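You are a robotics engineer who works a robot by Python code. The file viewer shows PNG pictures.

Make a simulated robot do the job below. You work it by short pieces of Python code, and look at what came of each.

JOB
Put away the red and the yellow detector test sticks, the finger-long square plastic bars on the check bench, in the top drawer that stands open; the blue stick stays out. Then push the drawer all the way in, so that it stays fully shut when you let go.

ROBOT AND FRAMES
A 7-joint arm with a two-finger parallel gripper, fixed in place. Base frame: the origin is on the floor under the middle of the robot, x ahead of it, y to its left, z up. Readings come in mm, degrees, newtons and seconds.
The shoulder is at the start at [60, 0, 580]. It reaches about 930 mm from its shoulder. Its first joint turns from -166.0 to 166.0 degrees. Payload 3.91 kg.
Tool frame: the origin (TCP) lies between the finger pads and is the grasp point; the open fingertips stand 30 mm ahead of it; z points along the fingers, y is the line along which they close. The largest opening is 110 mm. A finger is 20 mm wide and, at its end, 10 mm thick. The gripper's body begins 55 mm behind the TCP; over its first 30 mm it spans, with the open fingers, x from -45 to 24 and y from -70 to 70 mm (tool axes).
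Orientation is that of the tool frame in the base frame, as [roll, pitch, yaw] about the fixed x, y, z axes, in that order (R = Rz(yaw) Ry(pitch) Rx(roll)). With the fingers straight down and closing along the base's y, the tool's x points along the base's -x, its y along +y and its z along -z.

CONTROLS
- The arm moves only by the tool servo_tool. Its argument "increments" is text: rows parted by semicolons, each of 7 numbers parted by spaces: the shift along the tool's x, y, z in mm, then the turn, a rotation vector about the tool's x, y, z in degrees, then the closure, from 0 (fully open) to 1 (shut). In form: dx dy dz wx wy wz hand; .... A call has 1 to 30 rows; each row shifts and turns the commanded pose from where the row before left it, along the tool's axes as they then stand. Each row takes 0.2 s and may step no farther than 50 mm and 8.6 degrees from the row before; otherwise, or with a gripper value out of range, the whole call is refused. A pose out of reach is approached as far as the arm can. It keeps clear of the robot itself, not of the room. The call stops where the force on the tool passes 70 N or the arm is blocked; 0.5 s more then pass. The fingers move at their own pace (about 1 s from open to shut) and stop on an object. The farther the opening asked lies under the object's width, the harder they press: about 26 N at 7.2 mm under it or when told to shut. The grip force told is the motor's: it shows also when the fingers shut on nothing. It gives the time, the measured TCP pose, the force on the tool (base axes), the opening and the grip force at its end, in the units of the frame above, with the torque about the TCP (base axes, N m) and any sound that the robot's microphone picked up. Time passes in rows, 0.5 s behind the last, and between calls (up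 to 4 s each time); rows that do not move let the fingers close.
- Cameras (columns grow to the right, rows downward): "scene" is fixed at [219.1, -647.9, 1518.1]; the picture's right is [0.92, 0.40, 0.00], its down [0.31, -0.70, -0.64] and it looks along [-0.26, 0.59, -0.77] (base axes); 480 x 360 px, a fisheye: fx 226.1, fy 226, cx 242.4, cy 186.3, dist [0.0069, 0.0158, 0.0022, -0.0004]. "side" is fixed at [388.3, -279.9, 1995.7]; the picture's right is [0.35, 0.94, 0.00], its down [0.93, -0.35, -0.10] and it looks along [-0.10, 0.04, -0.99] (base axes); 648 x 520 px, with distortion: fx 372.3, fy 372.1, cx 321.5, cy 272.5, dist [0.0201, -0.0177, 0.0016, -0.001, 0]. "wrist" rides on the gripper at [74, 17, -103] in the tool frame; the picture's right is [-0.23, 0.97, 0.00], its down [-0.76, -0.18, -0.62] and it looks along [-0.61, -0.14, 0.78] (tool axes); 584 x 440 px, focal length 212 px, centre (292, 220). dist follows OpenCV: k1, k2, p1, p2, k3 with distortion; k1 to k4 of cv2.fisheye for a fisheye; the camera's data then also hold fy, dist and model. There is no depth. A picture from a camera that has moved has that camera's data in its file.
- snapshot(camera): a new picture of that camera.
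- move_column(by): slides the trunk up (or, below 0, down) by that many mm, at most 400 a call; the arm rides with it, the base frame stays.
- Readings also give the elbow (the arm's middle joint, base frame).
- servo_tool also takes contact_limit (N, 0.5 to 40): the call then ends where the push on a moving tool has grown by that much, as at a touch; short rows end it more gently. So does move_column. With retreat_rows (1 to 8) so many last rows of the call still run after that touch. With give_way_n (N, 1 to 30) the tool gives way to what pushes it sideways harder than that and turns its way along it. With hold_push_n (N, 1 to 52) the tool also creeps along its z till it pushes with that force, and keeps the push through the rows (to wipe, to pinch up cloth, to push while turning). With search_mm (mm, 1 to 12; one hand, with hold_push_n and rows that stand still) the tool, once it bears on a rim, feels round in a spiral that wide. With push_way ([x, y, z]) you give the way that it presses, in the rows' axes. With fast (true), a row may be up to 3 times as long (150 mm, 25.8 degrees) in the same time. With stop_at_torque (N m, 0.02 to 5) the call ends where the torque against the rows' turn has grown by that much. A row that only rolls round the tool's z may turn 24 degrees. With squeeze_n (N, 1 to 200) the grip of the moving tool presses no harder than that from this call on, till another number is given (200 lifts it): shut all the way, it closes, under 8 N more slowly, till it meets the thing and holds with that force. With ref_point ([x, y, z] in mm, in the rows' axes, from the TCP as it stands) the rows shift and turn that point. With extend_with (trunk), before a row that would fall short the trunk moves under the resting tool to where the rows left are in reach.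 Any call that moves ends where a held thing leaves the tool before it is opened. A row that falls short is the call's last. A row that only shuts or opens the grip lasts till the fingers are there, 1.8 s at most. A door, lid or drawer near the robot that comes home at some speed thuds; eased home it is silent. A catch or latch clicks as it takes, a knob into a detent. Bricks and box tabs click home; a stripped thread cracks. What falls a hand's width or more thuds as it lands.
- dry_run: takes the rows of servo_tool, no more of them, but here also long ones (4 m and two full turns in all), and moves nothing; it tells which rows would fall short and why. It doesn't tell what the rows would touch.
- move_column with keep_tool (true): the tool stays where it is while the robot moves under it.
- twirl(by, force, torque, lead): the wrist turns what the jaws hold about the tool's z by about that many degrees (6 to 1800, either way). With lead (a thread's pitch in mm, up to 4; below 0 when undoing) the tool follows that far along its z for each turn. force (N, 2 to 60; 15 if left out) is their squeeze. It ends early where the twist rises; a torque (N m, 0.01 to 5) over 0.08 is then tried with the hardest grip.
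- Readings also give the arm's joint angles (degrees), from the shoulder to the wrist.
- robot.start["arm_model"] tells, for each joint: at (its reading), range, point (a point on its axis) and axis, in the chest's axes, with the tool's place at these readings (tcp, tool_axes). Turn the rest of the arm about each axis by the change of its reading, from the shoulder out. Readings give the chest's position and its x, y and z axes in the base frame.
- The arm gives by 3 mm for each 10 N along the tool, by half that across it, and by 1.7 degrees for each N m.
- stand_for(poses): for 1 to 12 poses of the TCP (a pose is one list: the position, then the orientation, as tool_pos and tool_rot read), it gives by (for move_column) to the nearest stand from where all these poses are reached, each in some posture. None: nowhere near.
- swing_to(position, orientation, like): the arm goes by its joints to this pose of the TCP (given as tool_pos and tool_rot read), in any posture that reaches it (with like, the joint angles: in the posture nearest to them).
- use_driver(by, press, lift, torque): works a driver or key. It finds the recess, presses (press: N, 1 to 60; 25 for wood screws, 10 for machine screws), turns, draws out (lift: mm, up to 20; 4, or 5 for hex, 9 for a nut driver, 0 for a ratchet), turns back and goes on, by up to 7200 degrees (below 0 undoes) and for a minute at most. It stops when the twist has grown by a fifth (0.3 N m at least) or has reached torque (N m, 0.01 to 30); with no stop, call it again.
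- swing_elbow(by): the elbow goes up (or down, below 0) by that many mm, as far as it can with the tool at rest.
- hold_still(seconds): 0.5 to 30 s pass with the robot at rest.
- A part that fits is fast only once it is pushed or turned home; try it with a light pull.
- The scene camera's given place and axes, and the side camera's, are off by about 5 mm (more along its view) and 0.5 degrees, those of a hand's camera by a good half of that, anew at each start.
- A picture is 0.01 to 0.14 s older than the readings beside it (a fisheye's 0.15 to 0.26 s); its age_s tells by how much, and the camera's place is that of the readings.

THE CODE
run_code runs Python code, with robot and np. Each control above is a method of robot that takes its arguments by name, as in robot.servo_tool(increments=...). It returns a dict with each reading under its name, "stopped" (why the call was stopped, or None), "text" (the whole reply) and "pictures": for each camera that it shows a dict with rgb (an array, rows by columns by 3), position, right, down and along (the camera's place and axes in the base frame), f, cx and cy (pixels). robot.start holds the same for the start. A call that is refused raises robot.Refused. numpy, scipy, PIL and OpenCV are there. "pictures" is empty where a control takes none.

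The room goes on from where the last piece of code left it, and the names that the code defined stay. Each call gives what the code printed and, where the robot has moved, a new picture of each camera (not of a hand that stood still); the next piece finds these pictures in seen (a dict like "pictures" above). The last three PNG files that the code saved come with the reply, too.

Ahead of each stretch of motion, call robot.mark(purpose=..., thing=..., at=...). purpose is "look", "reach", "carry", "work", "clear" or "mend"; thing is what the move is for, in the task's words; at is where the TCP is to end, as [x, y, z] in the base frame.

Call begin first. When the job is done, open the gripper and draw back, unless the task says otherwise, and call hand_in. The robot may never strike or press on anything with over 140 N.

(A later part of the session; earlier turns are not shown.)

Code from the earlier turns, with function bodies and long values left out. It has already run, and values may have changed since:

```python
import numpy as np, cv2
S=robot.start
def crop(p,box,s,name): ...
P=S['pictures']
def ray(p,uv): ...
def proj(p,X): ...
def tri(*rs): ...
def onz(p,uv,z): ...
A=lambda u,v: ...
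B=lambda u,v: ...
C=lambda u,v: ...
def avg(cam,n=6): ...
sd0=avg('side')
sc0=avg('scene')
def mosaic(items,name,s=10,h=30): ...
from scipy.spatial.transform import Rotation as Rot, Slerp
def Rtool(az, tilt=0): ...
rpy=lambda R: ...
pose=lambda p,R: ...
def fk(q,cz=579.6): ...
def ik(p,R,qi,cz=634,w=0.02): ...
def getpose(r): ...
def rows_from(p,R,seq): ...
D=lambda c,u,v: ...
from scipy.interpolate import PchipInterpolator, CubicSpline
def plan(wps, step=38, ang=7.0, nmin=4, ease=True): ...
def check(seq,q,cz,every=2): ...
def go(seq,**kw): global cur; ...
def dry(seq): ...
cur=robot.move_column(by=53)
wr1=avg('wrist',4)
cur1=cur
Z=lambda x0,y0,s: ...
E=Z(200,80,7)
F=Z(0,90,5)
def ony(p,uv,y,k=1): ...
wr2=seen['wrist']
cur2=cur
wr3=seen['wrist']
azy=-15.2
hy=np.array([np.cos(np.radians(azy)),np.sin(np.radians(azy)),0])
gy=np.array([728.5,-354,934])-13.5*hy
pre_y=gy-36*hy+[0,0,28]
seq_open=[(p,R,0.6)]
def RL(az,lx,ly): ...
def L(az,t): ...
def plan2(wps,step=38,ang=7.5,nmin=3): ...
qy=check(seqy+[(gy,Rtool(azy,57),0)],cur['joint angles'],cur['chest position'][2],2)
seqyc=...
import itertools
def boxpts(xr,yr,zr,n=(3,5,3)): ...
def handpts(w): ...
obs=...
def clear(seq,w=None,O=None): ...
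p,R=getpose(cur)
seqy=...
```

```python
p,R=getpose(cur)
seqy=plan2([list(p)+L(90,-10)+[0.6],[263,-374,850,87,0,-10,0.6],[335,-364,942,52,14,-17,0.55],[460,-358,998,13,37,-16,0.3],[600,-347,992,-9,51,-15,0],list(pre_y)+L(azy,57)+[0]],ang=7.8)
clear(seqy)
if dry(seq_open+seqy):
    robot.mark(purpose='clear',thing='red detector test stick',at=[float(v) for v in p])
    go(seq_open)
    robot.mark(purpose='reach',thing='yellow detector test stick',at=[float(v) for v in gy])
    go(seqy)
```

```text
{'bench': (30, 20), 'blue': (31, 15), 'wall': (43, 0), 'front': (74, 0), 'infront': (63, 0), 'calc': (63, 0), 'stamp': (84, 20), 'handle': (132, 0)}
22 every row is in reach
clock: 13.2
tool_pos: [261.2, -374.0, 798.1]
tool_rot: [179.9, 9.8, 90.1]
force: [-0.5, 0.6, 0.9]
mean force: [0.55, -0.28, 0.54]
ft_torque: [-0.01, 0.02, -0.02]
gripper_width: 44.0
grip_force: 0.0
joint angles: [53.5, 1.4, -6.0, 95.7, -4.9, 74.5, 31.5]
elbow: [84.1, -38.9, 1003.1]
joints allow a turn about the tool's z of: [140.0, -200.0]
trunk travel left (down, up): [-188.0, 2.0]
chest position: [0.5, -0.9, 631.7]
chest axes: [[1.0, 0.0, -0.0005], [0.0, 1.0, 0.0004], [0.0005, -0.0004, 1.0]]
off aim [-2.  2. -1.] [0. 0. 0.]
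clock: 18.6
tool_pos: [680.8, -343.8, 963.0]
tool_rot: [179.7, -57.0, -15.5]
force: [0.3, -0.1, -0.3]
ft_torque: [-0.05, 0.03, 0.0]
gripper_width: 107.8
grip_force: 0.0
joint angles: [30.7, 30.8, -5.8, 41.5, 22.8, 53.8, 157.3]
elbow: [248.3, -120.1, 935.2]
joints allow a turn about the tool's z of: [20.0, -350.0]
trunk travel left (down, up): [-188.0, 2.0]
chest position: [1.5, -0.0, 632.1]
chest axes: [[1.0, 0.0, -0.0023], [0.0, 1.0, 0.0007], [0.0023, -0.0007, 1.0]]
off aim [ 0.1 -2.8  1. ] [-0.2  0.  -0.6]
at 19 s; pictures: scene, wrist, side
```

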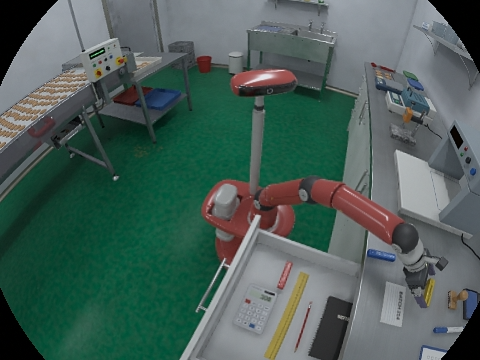

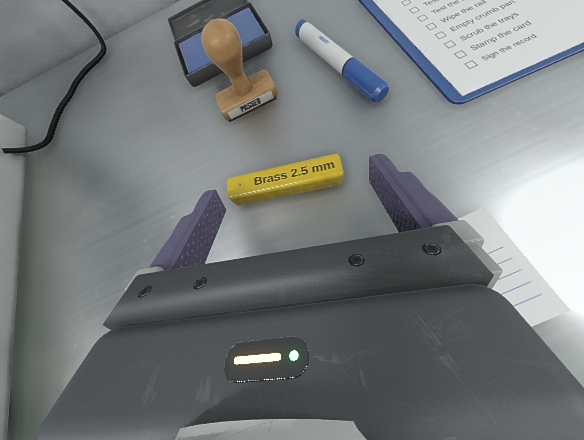

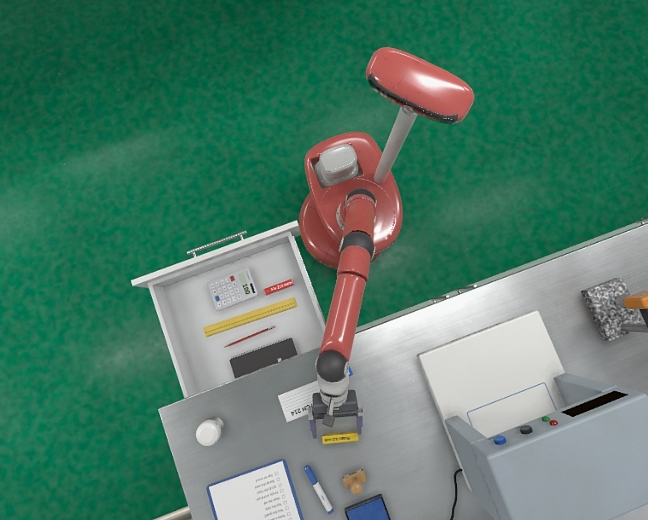

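```python
wr4=avg('wrist',4); sd4=avg('side',4); sc4=avg('scene',4);cur4=cur
crop(wr4,(195,135,405,235),7,'a.png')
crop(sd4,(295,385,385,460),12,'b.png')
p,R=getpose(cur)
for x in (-10,10):
  for y in (-53.9,53.9): print(x,y,proj(wr4,p+R@[x,y,30]),proj(sd4,p+R@[x,y,30]))
print(wr4['position'],R.T@(wr4['position']-p))
```

```text
-10 -53.9 [[225.7 212. ]] [[357.3 426.7]]
-10 53.9 [[367.4 184.1]] [[317.9 430.1]]
10 -53.9 [[214.1 190.3]] [[358.3 432.8]]
10 53.9 [[367.1 157.5]] [[318.2 436.4]]
[ 631.7 -349.2 1081.2] [  74.1   18.9 -102.7]
at 19 s; pictures: a.png, b.png
```

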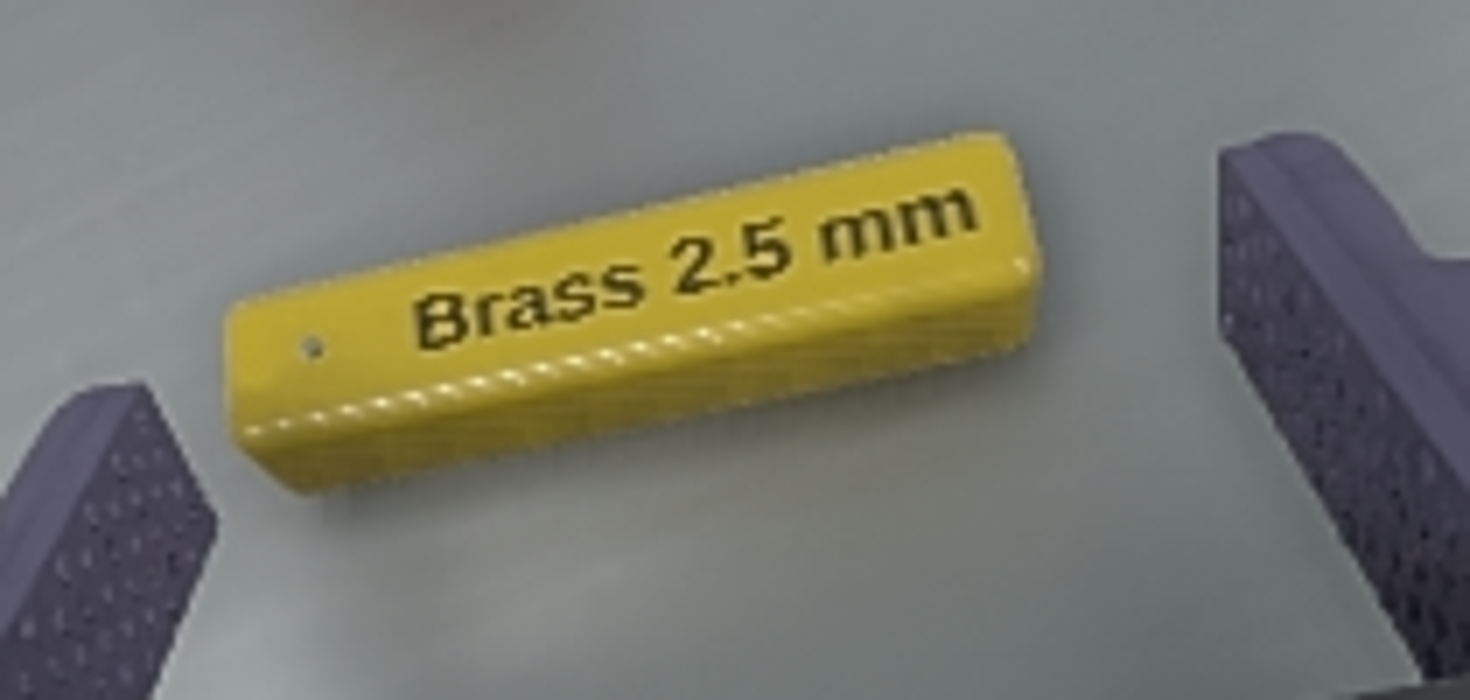

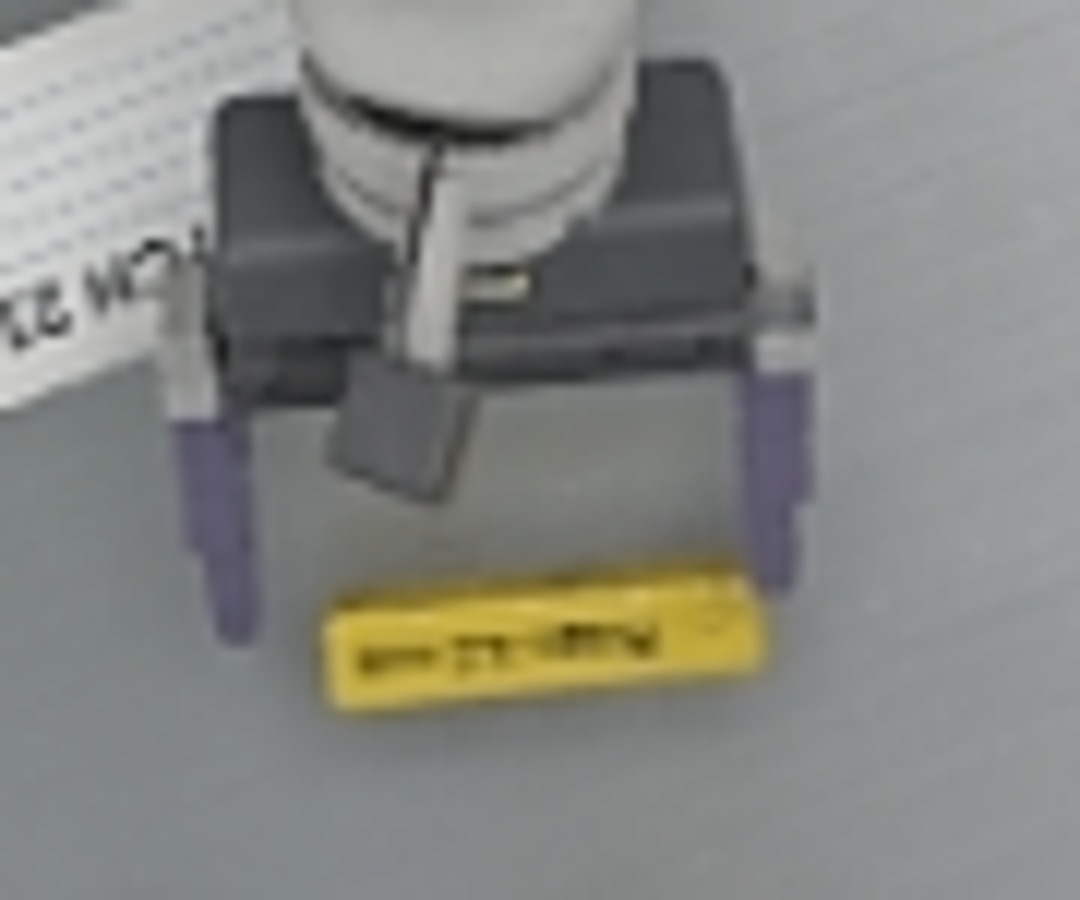

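```python
H=Z(195,135,7)
offs=[getpose(c)[1].T@(w['position']-getpose(c)[0]) for c,w in ((S,P['wrist']),(cur1,wr1),(cur2,wr2),(cur4,wr4))]
print(offs); camoff=np.array([74,17,-103.])
p,R=getpose(cur); pc=wr4['position']-R@camoff; print('tcp by camera',pc,'read',p,'fk',fk(cur['joint angles'],632.1)[0])
for uv in ((143,381),(220,525),(1217,151),(1218,335)):
    o,d=ray(wr4,H(*uv));o=R.T@(o-pc);d=R.T@d;print('tip',o+d*(30-o[2])/d[2])
print('ball',tri(ray(wr4,H(313,347)),ray(sc0,D((429,293),335,185))))
print('card',tri(ray(wr4,(484,208)),ray(sd0,A(669,888)),ray(sc0,C(926,787))),tri(ray(wr4,(569,311)),ray(sd0,A(632,781)),ray(wr1,F(579,973))))
for z in (924,927,930):
    c=np.array([onz(wr4,H(*uv),z) for uv in ((222,303),(1012,122),(1046,275),(228,448))])
    print(z,c.mean(0),'len',np.linalg.norm(c[0]-c[1]).round(1),np.linalg.norm(c[2]-c[3]).round(1),'dir',np.degrees(np.arctan2(*(c[0]+c[3]-c[1]-c[2])[1::-1])).round(1));print((c-pc)@R)
    print(' bottom',[(onz(wr4,H(*uv),z-21)-pc)@R for uv in ((295,500),(1032,342))])
```

```text
[array([  74.4,   16.7, -102.1]), array([  74.7,   15.8, -102.9]), array([  73.8,   15. , -102.1]), array([  74.1,   18.9, -102.7])]
tcp by camera [ 680.6 -345.7  963. ] read [ 680.8 -343.8  963. ] fk [ 678.2 -344.9  964.8]
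tip [ 10.6 -54.7  30. ]
tip [ -8.2 -54.6  30. ]
tip [10.5 52.9 30. ]
tip [-9.1 52.9 30. ]
ball (array([ 738.4, -311.8,  926.4]), [1.7, 1.7])
card (array([ 639.8, -476.1,  908. ]), [0.4, 2.7, 2.3]) (array([ 562.1, -477.5,  907.4]), [1.6, 2.1, 2.3])
924 [ 730.6 -348.9  924. ] len 101.7 101.3 dir 74.7
[[ -0.4 -61.5  70.6]
 [ -0.1  40.2  71.6]
 [-11.6  40.1  53.9]
 [-11.7 -61.3  53.2]]
 bottom [array([-28.6, -62. ,  65.7]), array([-28. ,  39.6,  67.3])]
927 [ 728.7 -348.9  927. ] len 99.9 99.4 dir 74.7
[[  1.  -60.   67.3]
 [  1.3  39.9  68.3]
 [-10.   39.7  51. ]
 [-10.1 -59.8  50.2]]
 bottom [array([-26.9, -60.7,  62.9]), array([-26.3,  39.2,  64.4])]
930 [ 726.9 -348.9  930. ] len 97.9 97.5 dir 74.7
[[  2.4 -58.5  64. ]
 [  2.7  39.4  65. ]
 [ -8.4  39.2  47.9]
 [ -8.4 -58.3  47.3]]
 bottom [array([-25.2, -59.4,  60. ]), array([-24.6,  38.8,  61.5])]
at 19 s; pictures: none, as the robot has not moved
```

```python
rows='-0.5 -4 5 0 0 0 0; -1 -4.8 9 0 0 0 0; -1.5 0 11 0 0 0 0; -1.5 0 11 0 0 0 0; -1.5 0 7 0 0 0 0'
t=robot.dry_run(increments=rows)['text'];print(t)
if t.startswith('every'):
    robot.mark(purpose='reach',thing='yellow detector test stick',at=[714,-346,934])
    cur=robot.servo_tool(increments=rows,contact_limit=5);print(cur['text'])
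    crop(cur['pictures']['wrist'],(175,135,425,265),5,'a.png')
```

```text
every row is in reach
clock: 20.8
tool_pos: [714.2, -344.5, 933.7]
tool_rot: [179.8, -57.0, -15.5]
force: [-1.8, 0.5, 2.1]
ft_torque: [0.08, -0.05, 0.04]
gripper_width: 107.7
grip_force: 0.1
joint angles: [29.0, 35.9, -6.3, 37.8, 22.3, 52.1, 158.7]
elbow: [275.0, -125.7, 913.8]
joints allow a turn about the tool's z of: [10.0, -350.0]
trunk travel left (down, up): [-188.0, 2.0]
chest position: [1.3, -0.0, 632.2]
chest axes: [[1.0, 0.0, -0.0021], [0.0, 1.0, 0.0006], [0.0021, -0.0006, 1.0]]
Traceback (most recent call last):
  File "code19", line 7, in <module>
    crop(cur['pictures']['wrist'],(175,135,425,265),5,'a.png')
         ~~~~~~~~~~~~~~~^^^^^^^^^
KeyError: 'wrist'
at 21 s; pictures: scene, wrist, side
```

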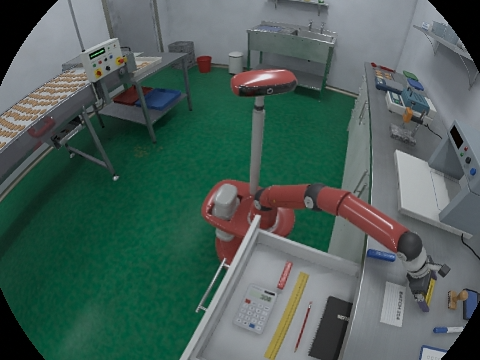

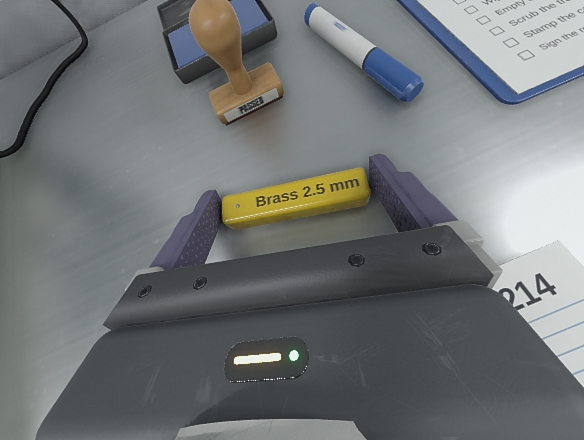

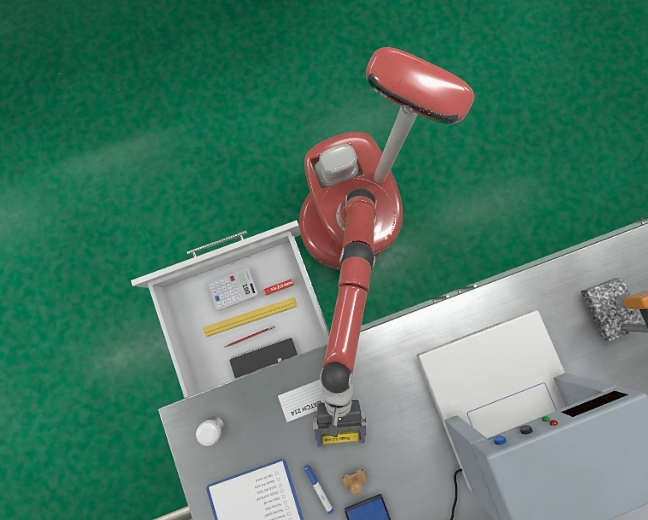

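```python
crop(seen['wrist'],(175,135,425,265),5,'a.png')
cur=robot.servo_tool(increments='1 0 -0.5 0 0 0 0; 0 0 0 0 0 0 1');print(cur['text'])
wr5=robot.snapshot(camera='wrist')['pictures']['wrist'];cur5=cur
crop(wr5,(175,135,425,265),5,'b.png')
```

```text
clock: 22.4
tool_pos: [717.0, -345.7, 935.7]
tool_rot: [179.9, -56.8, -15.6]
force: [-0.7, -0.9, 0.6]
ft_torque: [0.04, 0.01, 0.02]
gripper_width: 99.6
grip_force: 26.1
joint angles: [29.1, 36.4, -6.3, 36.6, 22.3, 52.8, 159.0]
elbow: [279.1, -125.3, 912.1]
joints allow a turn about the tool's z of: [10.0, -350.0]
trunk travel left (down, up): [-188.0, 2.0]
chest position: [1.6, -0.0, 632.1]
chest axes: [[1.0, 0.0, -0.0026], [0.0, 1.0, 0.0007], [0.0026, -0.0007, 1.0]]
at 22 s; pictures: scene, wrist, side, a.png, b.png
```

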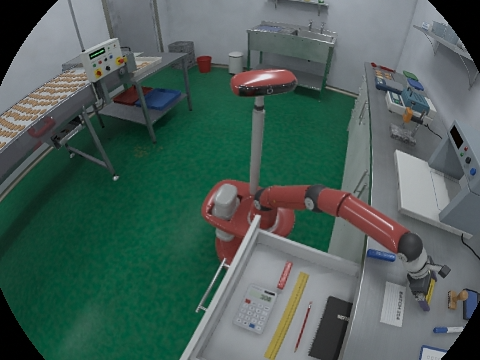

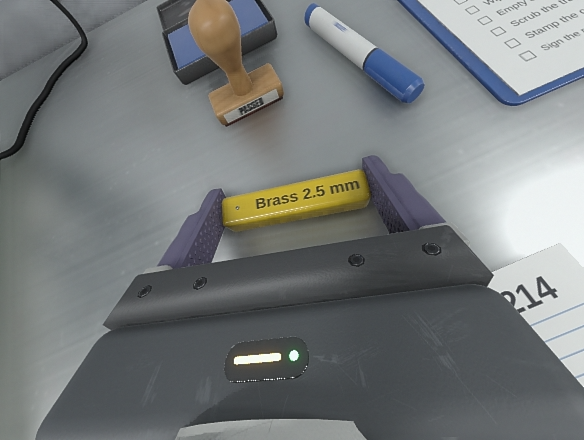

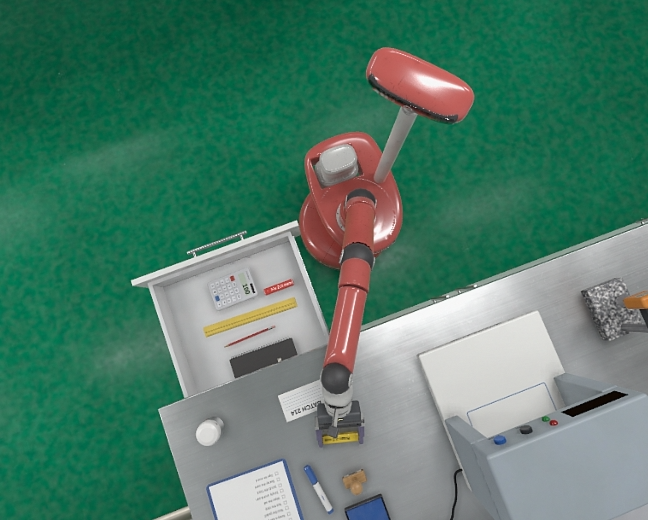

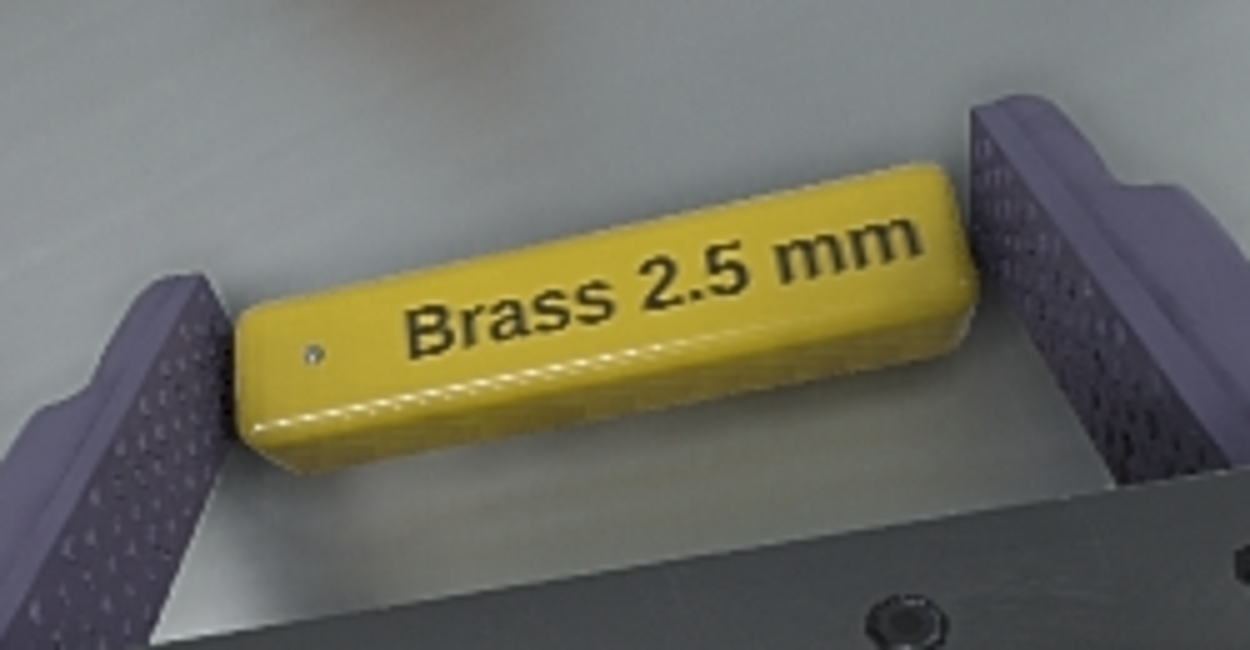

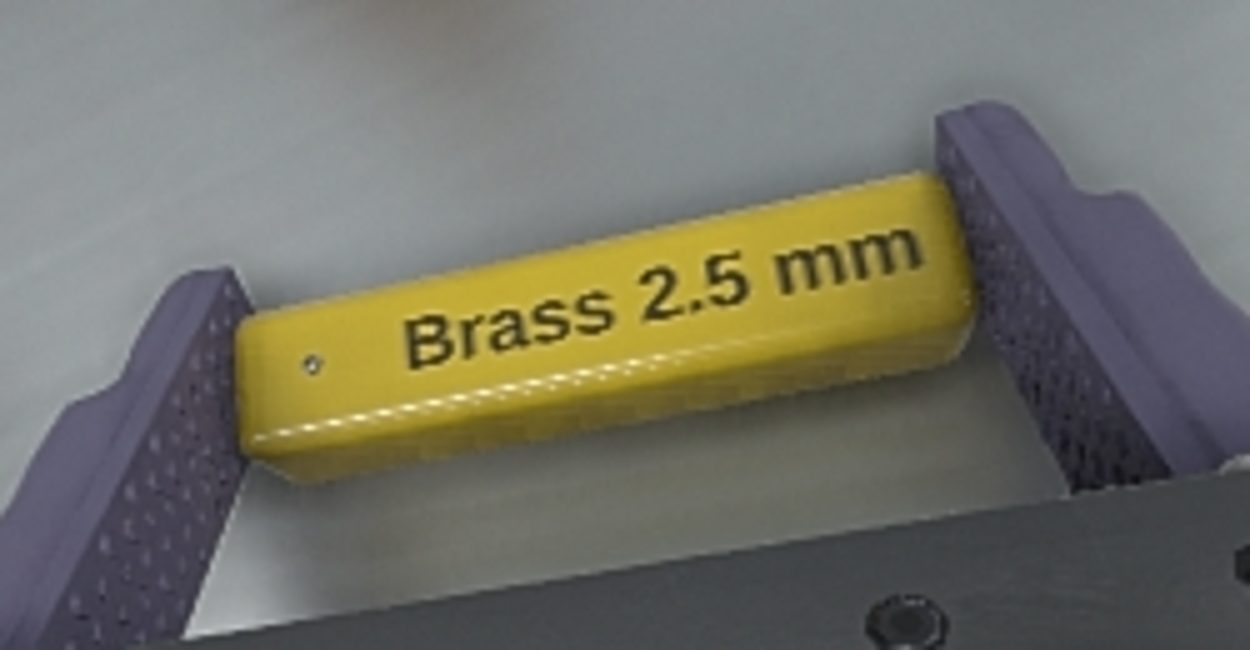

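```python
crop(sd4,(190,215,320,335),8,'a.png')
print('calc edge from wrist',onz(wr3,(224,241),770),onz(wr3,(290,247),770),'wall foot',onz(wr3,(230,60),765),onz(wr3,(400,14),765),'front foot',onz(wr3,(60,116),765),onz(wr3,(205,260),765))
p,R=getpose(cur)
pp=[200,-378,812]
seqyc=plan2([list(p)+L(-15.6,56.8)+[1],[672,-345,980]+L(-15,56)+[1],[475,-360,992,-13,32,-11,1],[300,-373,935,-10,5,-4,1],[205,-378,865]+L(-8,-8)+[1],pp+L(-8,-10)+[1]],ang=7.5)
check(seqyc,cur['joint angles'],cur['chest position'][2],2);clear(seqyc,100);clear([(np.array([200,-378,796]),Rtool(-8,-10),0)]);dry(seqyc)
```

```text
calc edge from wrist [ 170.7 -449.3  770. ] [ 235.7 -479.9  770. ] wall foot [ 243.6 -306.6  765. ] [ 331.9 -308.8  765. ] front foot [ 129.3 -308.5  765. ] [ 127.2 -484.6  765. ]
0 [ 709.8 -345.4  945.6] q [ 29.4  37.1  -6.5  33.7  22.1  55.2 159.6] err 0.0 elbow [ 280.7 -130.2  908.2] wrist [ 544.7 -299.5 1058. ]
2 [ 663.3 -345.1  981.3] q [ 31.9  31.2  -5.9  37.   23.1  59.6 157.5] err 0.0 elbow [ 249.7 -124.   932.9] wrist [ 499.7 -301.4 1096.9]
4 [ 590.4 -349.5  988.5] q [ 35.4  23.   -6.4  45.8  22.9  66.2 153.3] err 0.0 elbow [ 204.9 -109.5  962.1] wrist [ 441.1 -307.8 1122.5]
6 [ 517.5 -356.4  991.5] q [ 38.8  19.4  -8.1  46.4  20.5  78.6 150.3] err 0.0 elbow [ 181.  -105.5  972.8] wrist [ 393.  -316.9 1149.5]
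8 [ 444.5 -362.3  989.5] q [ 42.4  16.9  -9.9  46.7  17.6  90.5 145.6] err 0.0 elbow [ 162.2 -103.5  979.6] wrist [ 349.7 -327.6 1167.9]
10 [ 374.4 -367.8  969. ] q [ 45.1  14.1 -11.9  51.7  12.6  98.6 138.8] err 0.0 elbow [144.2 -96.9 986.2] wrist [ 315.8 -341.6 1163.7]
12 [ 307.8 -372.5  938.7] q [ 47.1  11.1 -13.8  60.    5.9 102.3 131.2] err 0.0 elbow [126.6 -86.5 992.6] wrist [ 286.  -356.9 1142. ]
14 [ 242.5 -376.2  905.5] q [ 49.6   8.2 -15.8  69.4  -0.5 102.8 123.4] err 0.0 elbow [109.8 -75.8 997.7] wrist [ 251.4 -372.6 1110.3]
16 [ 202.4 -378.   848.6] q [ 50.4   6.  -16.8  82.2  -6.   96.6 120.3] err 0.0 elbow [  99.1  -66.  1000.9] wrist [ 234.  -382.4 1051.1]
18 [ 200. -378.  812.] q [ 50.1   5.6 -16.7  88.8  -7.   91.  121.4] err 0.0 elbow [  97.9  -63.8 1001.4] wrist [ 235.4 -382.9 1013.9]
{'bench': (14, 0), 'blue': (34, 5), 'wall': (14, 16), 'front': (37, 17), 'infront': (38, 18), 'calc': (12, 18), 'stamp': (54, 0), 'handle': (97, 18)}
{'bench': (159, 0), 'blue': (192, 0), 'wall': (9, 0), 'front': (37, 0), 'infront': (27, 0), 'calc': (5, 0), 'stamp': (484, 0), 'handle': (92, 0)}
19 every row is in reach
at 22 s; pictures: scene, wrist, side, a.png
```

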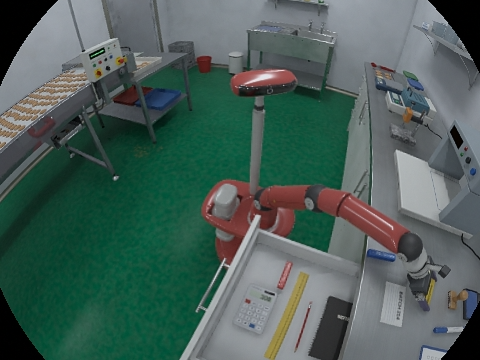

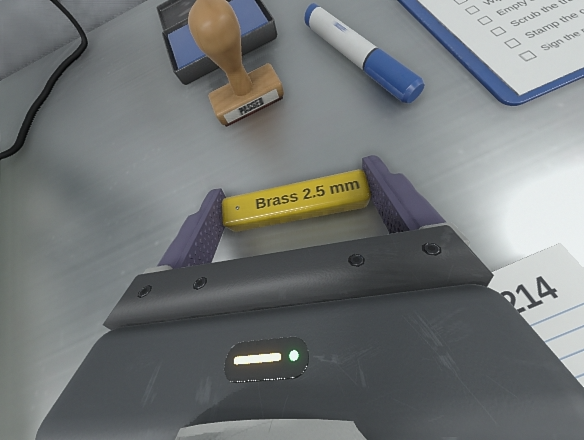

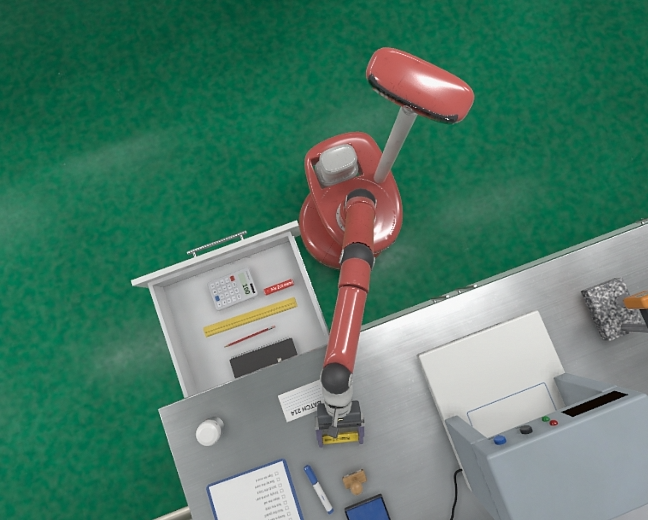

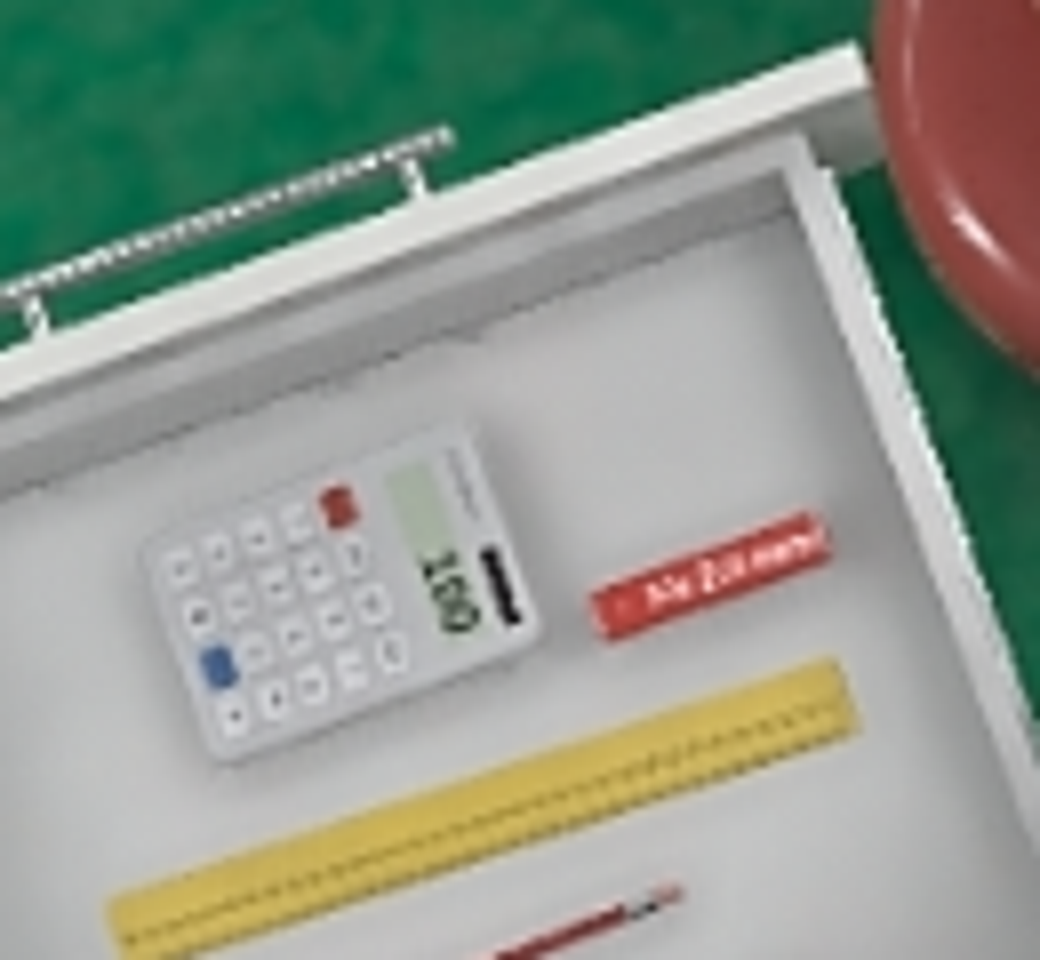

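```python
p,R=getpose(cur)
pp=[202,-375,818]
seqyc=plan2([list(p)+L(-15.6,56.8)+[1],[672,-345,980]+L(-15,56)+[1],[475,-360,992,-13,32,-11,1],[300,-373,935,-9,5,-4,1],[207,-375,868]+L(-4,-8)+[1],pp+L(-3,-10)+[1]],ang=7.5)
clear(seqyc,100);clear([(np.array([202,-375,796]),Rtool(-3,-10),0)])
if dry(seqyc):
    robot.mark(purpose='carry',thing='yellow detector test stick',at=[202,-375,798])
    go(seqyc)
```

```text
{'bench': (14, 0), 'blue': (34, 5), 'wall': (11, 16), 'front': (45, 17), 'infront': (47, 18), 'calc': (18, 18), 'stamp': (54, 0), 'handle': (107, 18)}
{'bench': (156, 0), 'blue': (182, 0), 'wall': (6, 0), 'front': (45, 0), 'infront': (34, 0), 'calc': (9, 0), 'stamp': (481, 0), 'handle': (99, 0)}
19 every row is in reach
clock: 26.7
tool_pos: [199.3, -376.0, 816.1]
tool_rot: [179.9, 9.9, -2.7]
force: [0.4, 0.4, -0.4]
ft_torque: [-0.02, 0.0, -0.02]
gripper_width: 99.6
grip_force: 26.1
joint angles: [50.8, 4.8, -15.6, 89.0, -7.6, 90.6, 116.6]
elbow: [95.8, -59.9, 999.5]
joints allow a turn about the tool's z of: [50.0, -290.0]
trunk travel left (down, up): [-188.0, 2.0]
chest position: [0.3, -0.4, 632.8]
chest axes: [[1.0, 0.0, -0.0004], [0.0, 1.0, 0.0007], [0.0004, -0.0007, 1.0]]
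off aim [-2.7 -1.  -1.9] [-0.1 -0.1  0.3]
at 27 s; pictures: scene, wrist, side
```

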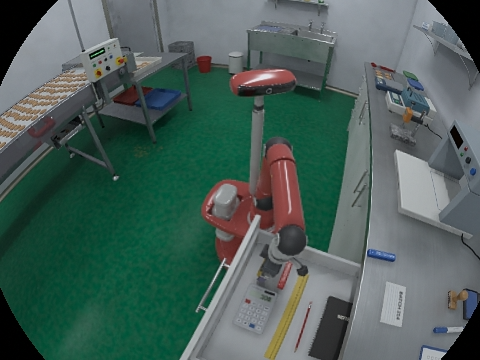

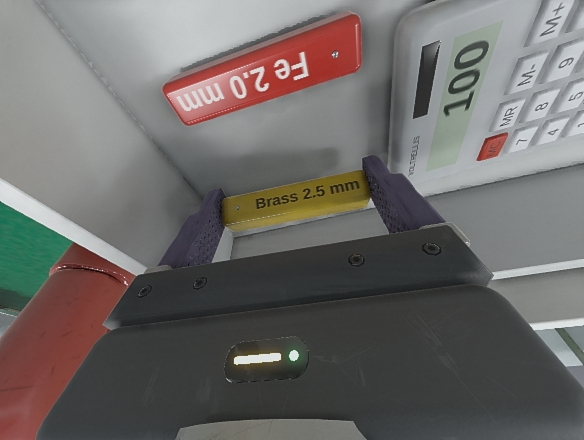

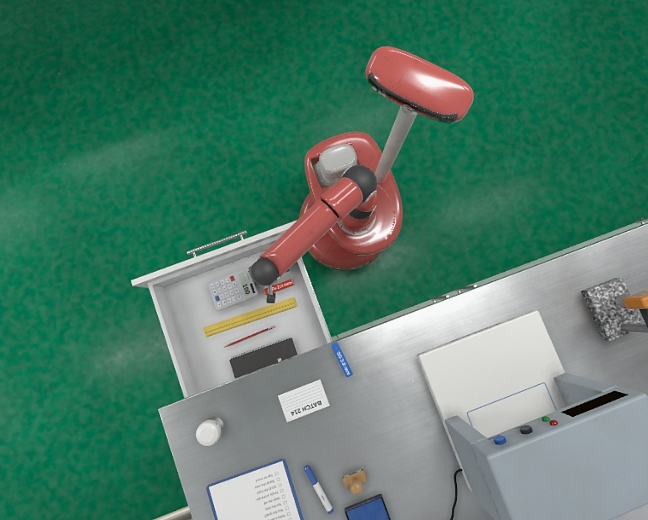

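```python
wr6=seen['wrist']
cy=onz(wr6,(387,160),768);wy=onz(wr6,(160,150),766)
print('calc',cy,'wall foot',wy,onz(wr6,(40,3),766),'red ends',onz(wr6,(174,106),787),onz(wr6,(361,42),787))
p,R=getpose(cur)
if p[1]-cy[1]>67 and wy[1]-p[1]>71:
    go([(p+[0,0,-8],R,1),(p+[0,0,-14],R,1),(p+[0,0,-18],R,1),(p+[0,0,-21],R,1),(p+[0,0,-24],R,1)],contact_limit=3)
```

```text
calc [ 181.4 -448.5  768. ] wall foot [ 236.9 -292.6  766. ] [ 312.  -293.2  766. ] red ends [ 263.2 -332.5  787. ] [ 262.4 -427.1  787. ]
clock: 28.3
tool_pos: [199.6, -375.2, 799.8]
tool_rot: [179.8, 9.9, -2.8]
force: [0.2, 0.4, -0.6]
ft_torque: [-0.01, -0.01, -0.01]
gripper_width: 99.6
grip_force: 26.0
joint angles: [50.5, 4.6, -15.8, 92.1, -7.6, 87.7, 117.1]
elbow: [92.7, -57.5, 1001.8]
joints allow a turn about the tool's z of: [50.0, -290.0]
trunk travel left (down, up): [-188.0, 2.0]
chest position: [0.2, -0.4, 632.7]
chest axes: [[1.0, 0.0, -0.0004], [0.0, 1.0, 0.0007], [0.0004, -0.0007, 1.0]]
stopped in row 5: the force on the tool changed by as much as was asked; the commanded pose now lies on the row's line, as far along as the tool got
off aim [0.3 0.8 7.7] [-0.1  0.  -0.1]
at 28 s; pictures: scene, wrist, side
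```

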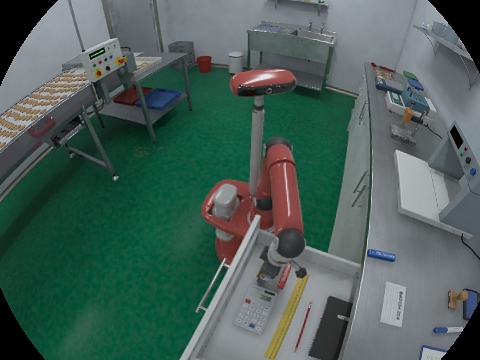

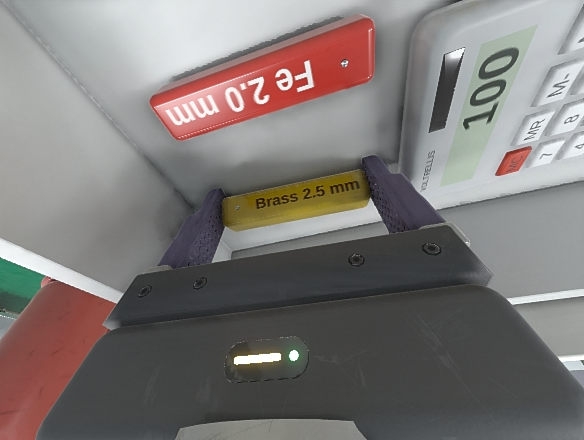

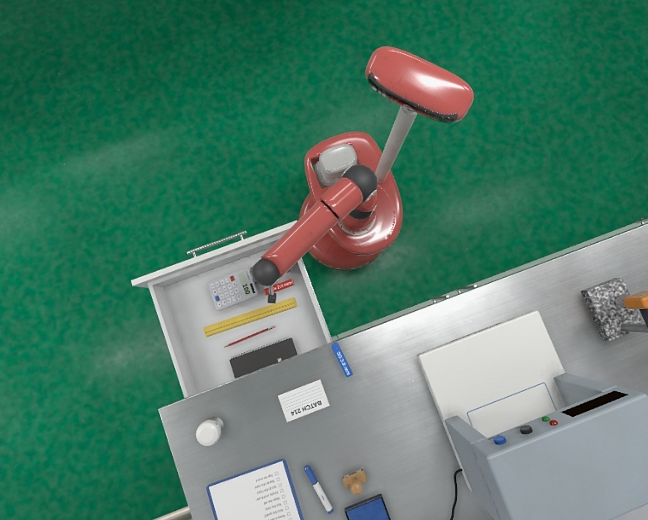

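```python
print('slab bottom',ony(wr1,E(0,525),480.5,0),ony(wr1,E(612,0),480.5,0),'top',ony(wr1,E(0,655),480.5,0))
print('front top from wrist',ony(seen['wrist'],(560,329),117,0),ony(seen['wrist'],(560,338),99,0))
crop(sc0,(180,205,275,330),8,'a.png')
obs['handle']=([53,-615,812],[68,-414,832]); obs['bench']=([480,-805,877],[1200,1500,909]); obs['front']=([98,-780,700],[118,-253,881])
obs['yellow']=([170,-426,766],[205,-325,789])
Rp=Rtool(-15,70); tip0=np.array([78,-516,844.]); p0=tip0-30*Rp[:,2]
p,R=getpose(cur)
seq_open=[(p,R,0.0)]
seqp=plan2([list(p)+L(-2.8,-9.9)+[0],[199,-376,858,-3,-6,0,0],[160,-425,930,-6,18,-12,0.35],[75,-480,928,-11,48,-17,0.75],list(p0+[-3,3,25])+[-14,64,-18,0.95],list(p0)+L(-15,70)+[1]],ang=7.5)
qp=check(seqp,cur['joint angles'],cur['chest position'][2],1);clear(seqp)
push=[(p0+[d,0,0],Rp,1) for d in np.linspace(0,432,10)[1:]]
check(push,qp,cur['chest position'][2],2);clear(push,O={k:obs[k] for k in ('bench','blue')})
dry(seq_open+seqp+push[2::3]+[(p0+[450,0,0],Rp,1)])
```

```text
slab bottom [480.5 -36.1 873.4] [480.5  82.4 874.1] top [480.5 -29.1 903.9]
front top from wrist [ 117.  -512.2  858.7] [  99.  -520.6  860.6]
0 [ 199.6 -375.2  811.8] q [ 50.6   4.5 -15.8  90.1  -7.3  89.7 116.7] err 0.0 elbow [  93.7  -58.7 1003.2] wrist [ 233.4 -376.8 1014. ]
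1 [ 199.4 -375.5  835.7] q [ 51.    4.4 -16.1  86.1  -6.2  93.  115.7] err 0.0 elbow [  92.6  -58.4 1003.4] wrist [ 228.4 -376.5 1038.6]
2 [ 197.7 -377.9  871.3] q [ 52.3   4.2 -16.9  80.2  -2.8  96.5 113.7] err 0.0 elbow [  89.8  -58.1 1003.6] wrist [ 212.  -375.5 1075.8]
3 [ 189.3 -389.7  898.6] q [ 54.7   3.6 -18.6  76.3   2.   95.7 110.9] err 0.0 elbow [  84.   -56.5 1004.3] wrist [ 181.7 -375.2 1103. ]
4 [ 178.9 -403.5  916.8] q [ 57.4   3.1 -20.5  74.3   7.5  93.4 107.9] err 0.0 elbow [  78.7  -55.4 1004.8] wrist [ 149.9 -376.3 1117.9]
5 [ 167.1 -417.7  928. ] q [ 60.3   3.  -22.7  73.7  14.   90.8 104.4] err 0.0 elbow [  73.8  -55.5 1005. ] wrist [ 116.3 -379.7 1122.9]
6 [ 152.9 -431.   930. ] q [ 63.7   3.2 -25.   74.6  21.9  88.6 100.1] err 0.0 elbow [  69.6  -57.6 1004.8] wrist [  79.7 -386.7 1116.3]
7 [ 133.6 -443.9  929.8] q [ 67.9   4.2 -27.5  75.6  30.8  88.1  94.8] err 0.0 elbow [  66.3  -64.  1003.8] wrist [  38.8 -395.5 1105. ]
8 [ 112.  -456.5  929.4] q [ 72.7   6.1 -29.7  76.   40.   89.5  89.6] err 0.0 elbow [  63.3  -76.1 1001.6] wrist [  -3.2 -405.3 1091.1]
9 [  91.1 -468.8  928.8] q [ 77.8   8.8 -31.1  75.8  49.2  92.3  85.4] err 0.0 elbow [ 59.4 -92.8 997.8] wrist [ -42.8 -416.  1074.8]
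10 [  74.2 -480.6  927.9] q [ 82.6  11.9 -31.7  75.4  57.7  95.6  82.7] err 0.0 elbow [  54.  -111.7  992.5] wrist [ -76.5 -427.5 1056.2]
11 [  59.5 -492.7  915. ] q [ 86.7  15.  -31.4  77.   65.4  98.1  79.6] err 0.0 elbow [  47.3 -130.4  986. ] wrist [-106.  -440.  1023.9]
12 [  48.7 -503.4  888.4] q [ 89.9  18.1 -30.6  80.8  71.9  99.8  75.4] err 0.0 elbow [  40.6 -148.7  978.4] wrist [-129.2 -452.   976.6]
13 [  48.8 -507.7  866. ] q [ 90.9  19.7 -29.8  84.5  75.3 100.1  72.4] err 0.0 elbow [  38.3 -157.9  974.1] wrist [-135.2 -457.3  941.1]
14 [  50.8 -508.7  854.3] q [ 91.   20.3 -29.4  86.4  76.4 100.   70.9] err 0.0 elbow [  38.1 -161.4  972.5] wrist [-135.3 -458.8  924.5]
{'bench': (161, 0), 'blue': (185, 0), 'wall': (7, 0), 'front': (14, 14), 'infront': (35, 14), 'calc': (10, 0), 'stamp': (485, 0), 'handle': (5, 14), 'yellow': (3, 0)}
0 [  98.8 -508.7  854.3] q [ 86.   17.3 -27.7  90.1  76.3  93.7  72.1] err 0.0 elbow [  51.9 -145.2  980.3] wrist [ -87.3 -458.8  924.5]
2 [ 194.8 -508.7  854.3] q [ 76.9  13.6 -23.5  94.4  77.3  81.1  75.2] err 0.0 elbow [  72.6 -123.2  988.5] wrist [   8.8 -458.8  924.5]
4 [ 290.8 -508.7  854.3] q [ 68.5  13.2 -19.   94.5  79.   69.1  78.8] err 0.0 elbow [  92.2 -117.5  989.2] wrist [ 104.8 -458.8  924.5]
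6 [ 386.8 -508.7  854.3] q [ 60.8  15.9 -15.1  90.5  80.2  58.4  83.2] err 0.0 elbow [ 118.2 -126.2  982.9] wrist [ 200.8 -458.8  924.5]
8 [ 482.8 -508.7  854.3] q [ 53.6  21.5 -12.5  82.3  79.6  49.4  89.3] err 0.0 elbow [ 155.1 -144.3  967.5] wrist [ 296.8 -458.8  924.5]
{'bench': (9, 8), 'blue': (143, 8)}
20 every row is in reach
at 28 s; pictures: scene, wrist, side, a.png
```

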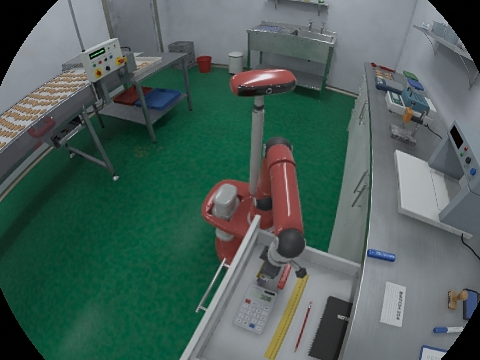

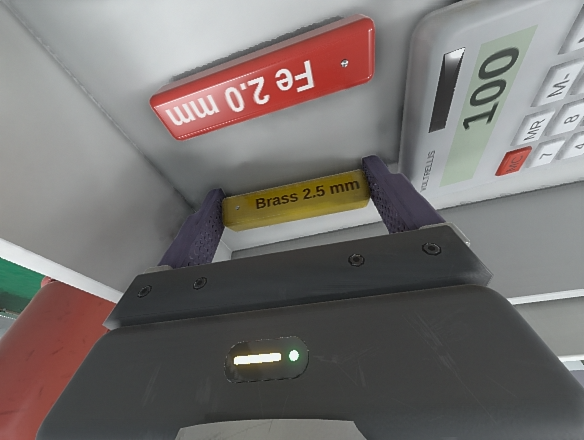

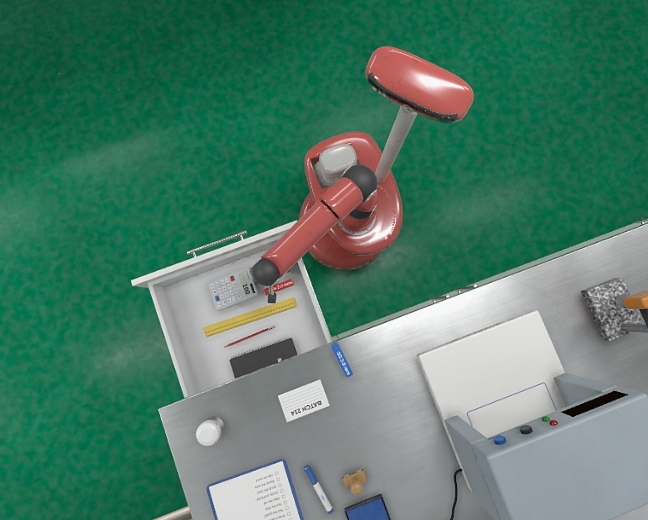

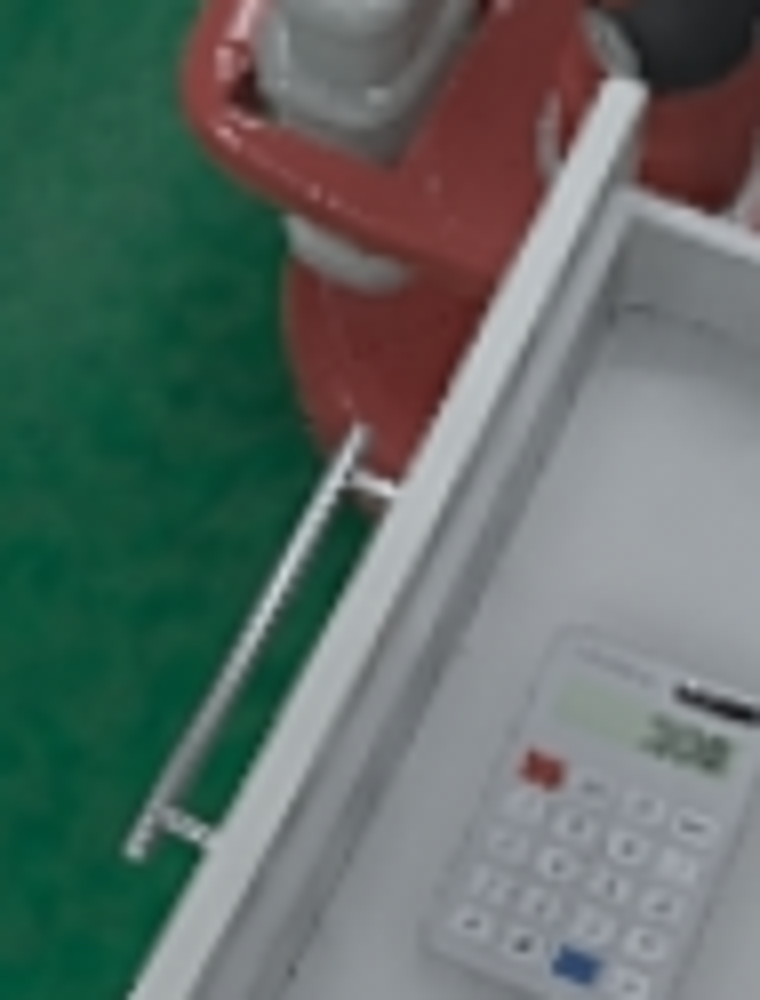

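```python
p,R=getpose(cur)
pe=p0+[-4,0,14]
seqp=plan2([list(p)+L(-2.8,-9.9)+[0],[199,-376,858,-3,-6,0,0],[160,-425,936,-6,18,-12,0.35],[72,-482,928,-11,50,-17,0.8],list(pe)+L(-15,70)+[1]],ang=7.5)
seqp=[(a,b,(1.0 if i>=len(seqp)-3 else (0.0 if i<3 else h))) for i,(a,b,h) in enumerate(seqp)]
clear(seqp)
if dry(seq_open+seqp):
    robot.mark(purpose='clear',thing='yellow detector test stick',at=[float(v) for v in p])
    go(seq_open)
    if cur['gripper_width']>106:
        robot.mark(purpose='reach',thing='top drawer',at=[float(v) for v in pe])
        go(seqp)
```

```text
{'bench': (161, 0), 'blue': (185, 0), 'wall': (7, 0), 'front': (16, 12), 'infront': (40, 0), 'calc': (10, 0), 'stamp': (485, 0), 'handle': (17, 14), 'yellow': (3, 0)}
16 every row is in reach
clock: 29.5
tool_pos: [198.2, -375.8, 798.3]
tool_rot: [-180.0, 9.9, -2.7]
force: [-1.1, -0.6, 3.1]
mean force: [-0.22, -0.48, 1.17]
ft_torque: [0.12, 0.04, 0.05]
gripper_width: 110.0
grip_force: 0.1
joint angles: [50.5, 4.7, -15.8, 92.0, -7.6, 87.8, 117.2]
elbow: [98.1, -58.3, 1000.3]
joints allow a turn about the tool's z of: [50.0, -290.0]
trunk travel left (down, up): [-188.0, 2.0]
chest position: [0.1, -0.4, 632.8]
chest axes: [[1.0, 0.0, -0.0002], [0.0, 1.0, 0.0006], [0.0002, -0.0006, 1.0]]
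off aim [-1.4 -0.6 -1.5] [ 0.2 -0.   0.1]
clock: 33.5
tool_pos: [49.3, -507.5, 868.4]
tool_rot: [179.9, -70.0, -15.1]
force: [-0.1, -0.6, 0.3]
ft_torque: [0.0, -0.03, 0.0]
gripper_width: 0.2
grip_force: 20.6
joint angles: [89.6, 20.2, -31.8, 84.6, 77.2, 101.4, 72.8]
elbow: [41.1, -158.3, 976.3]
joints allow a turn about the tool's z of: [100.0, -240.0]
trunk travel left (down, up): [-188.0, 2.0]
chest position: [0.5, -0.1, 631.9]
chest axes: [[1.0, 0.0, 0.001], [0.0, 1.0, 0.0015], [-0.001, -0.0015, 1.0]]
off aim [2.5 1.2 0.1] [-0.   0.  -0.2]
at 34 s; pictures: scene, wrist, side
```

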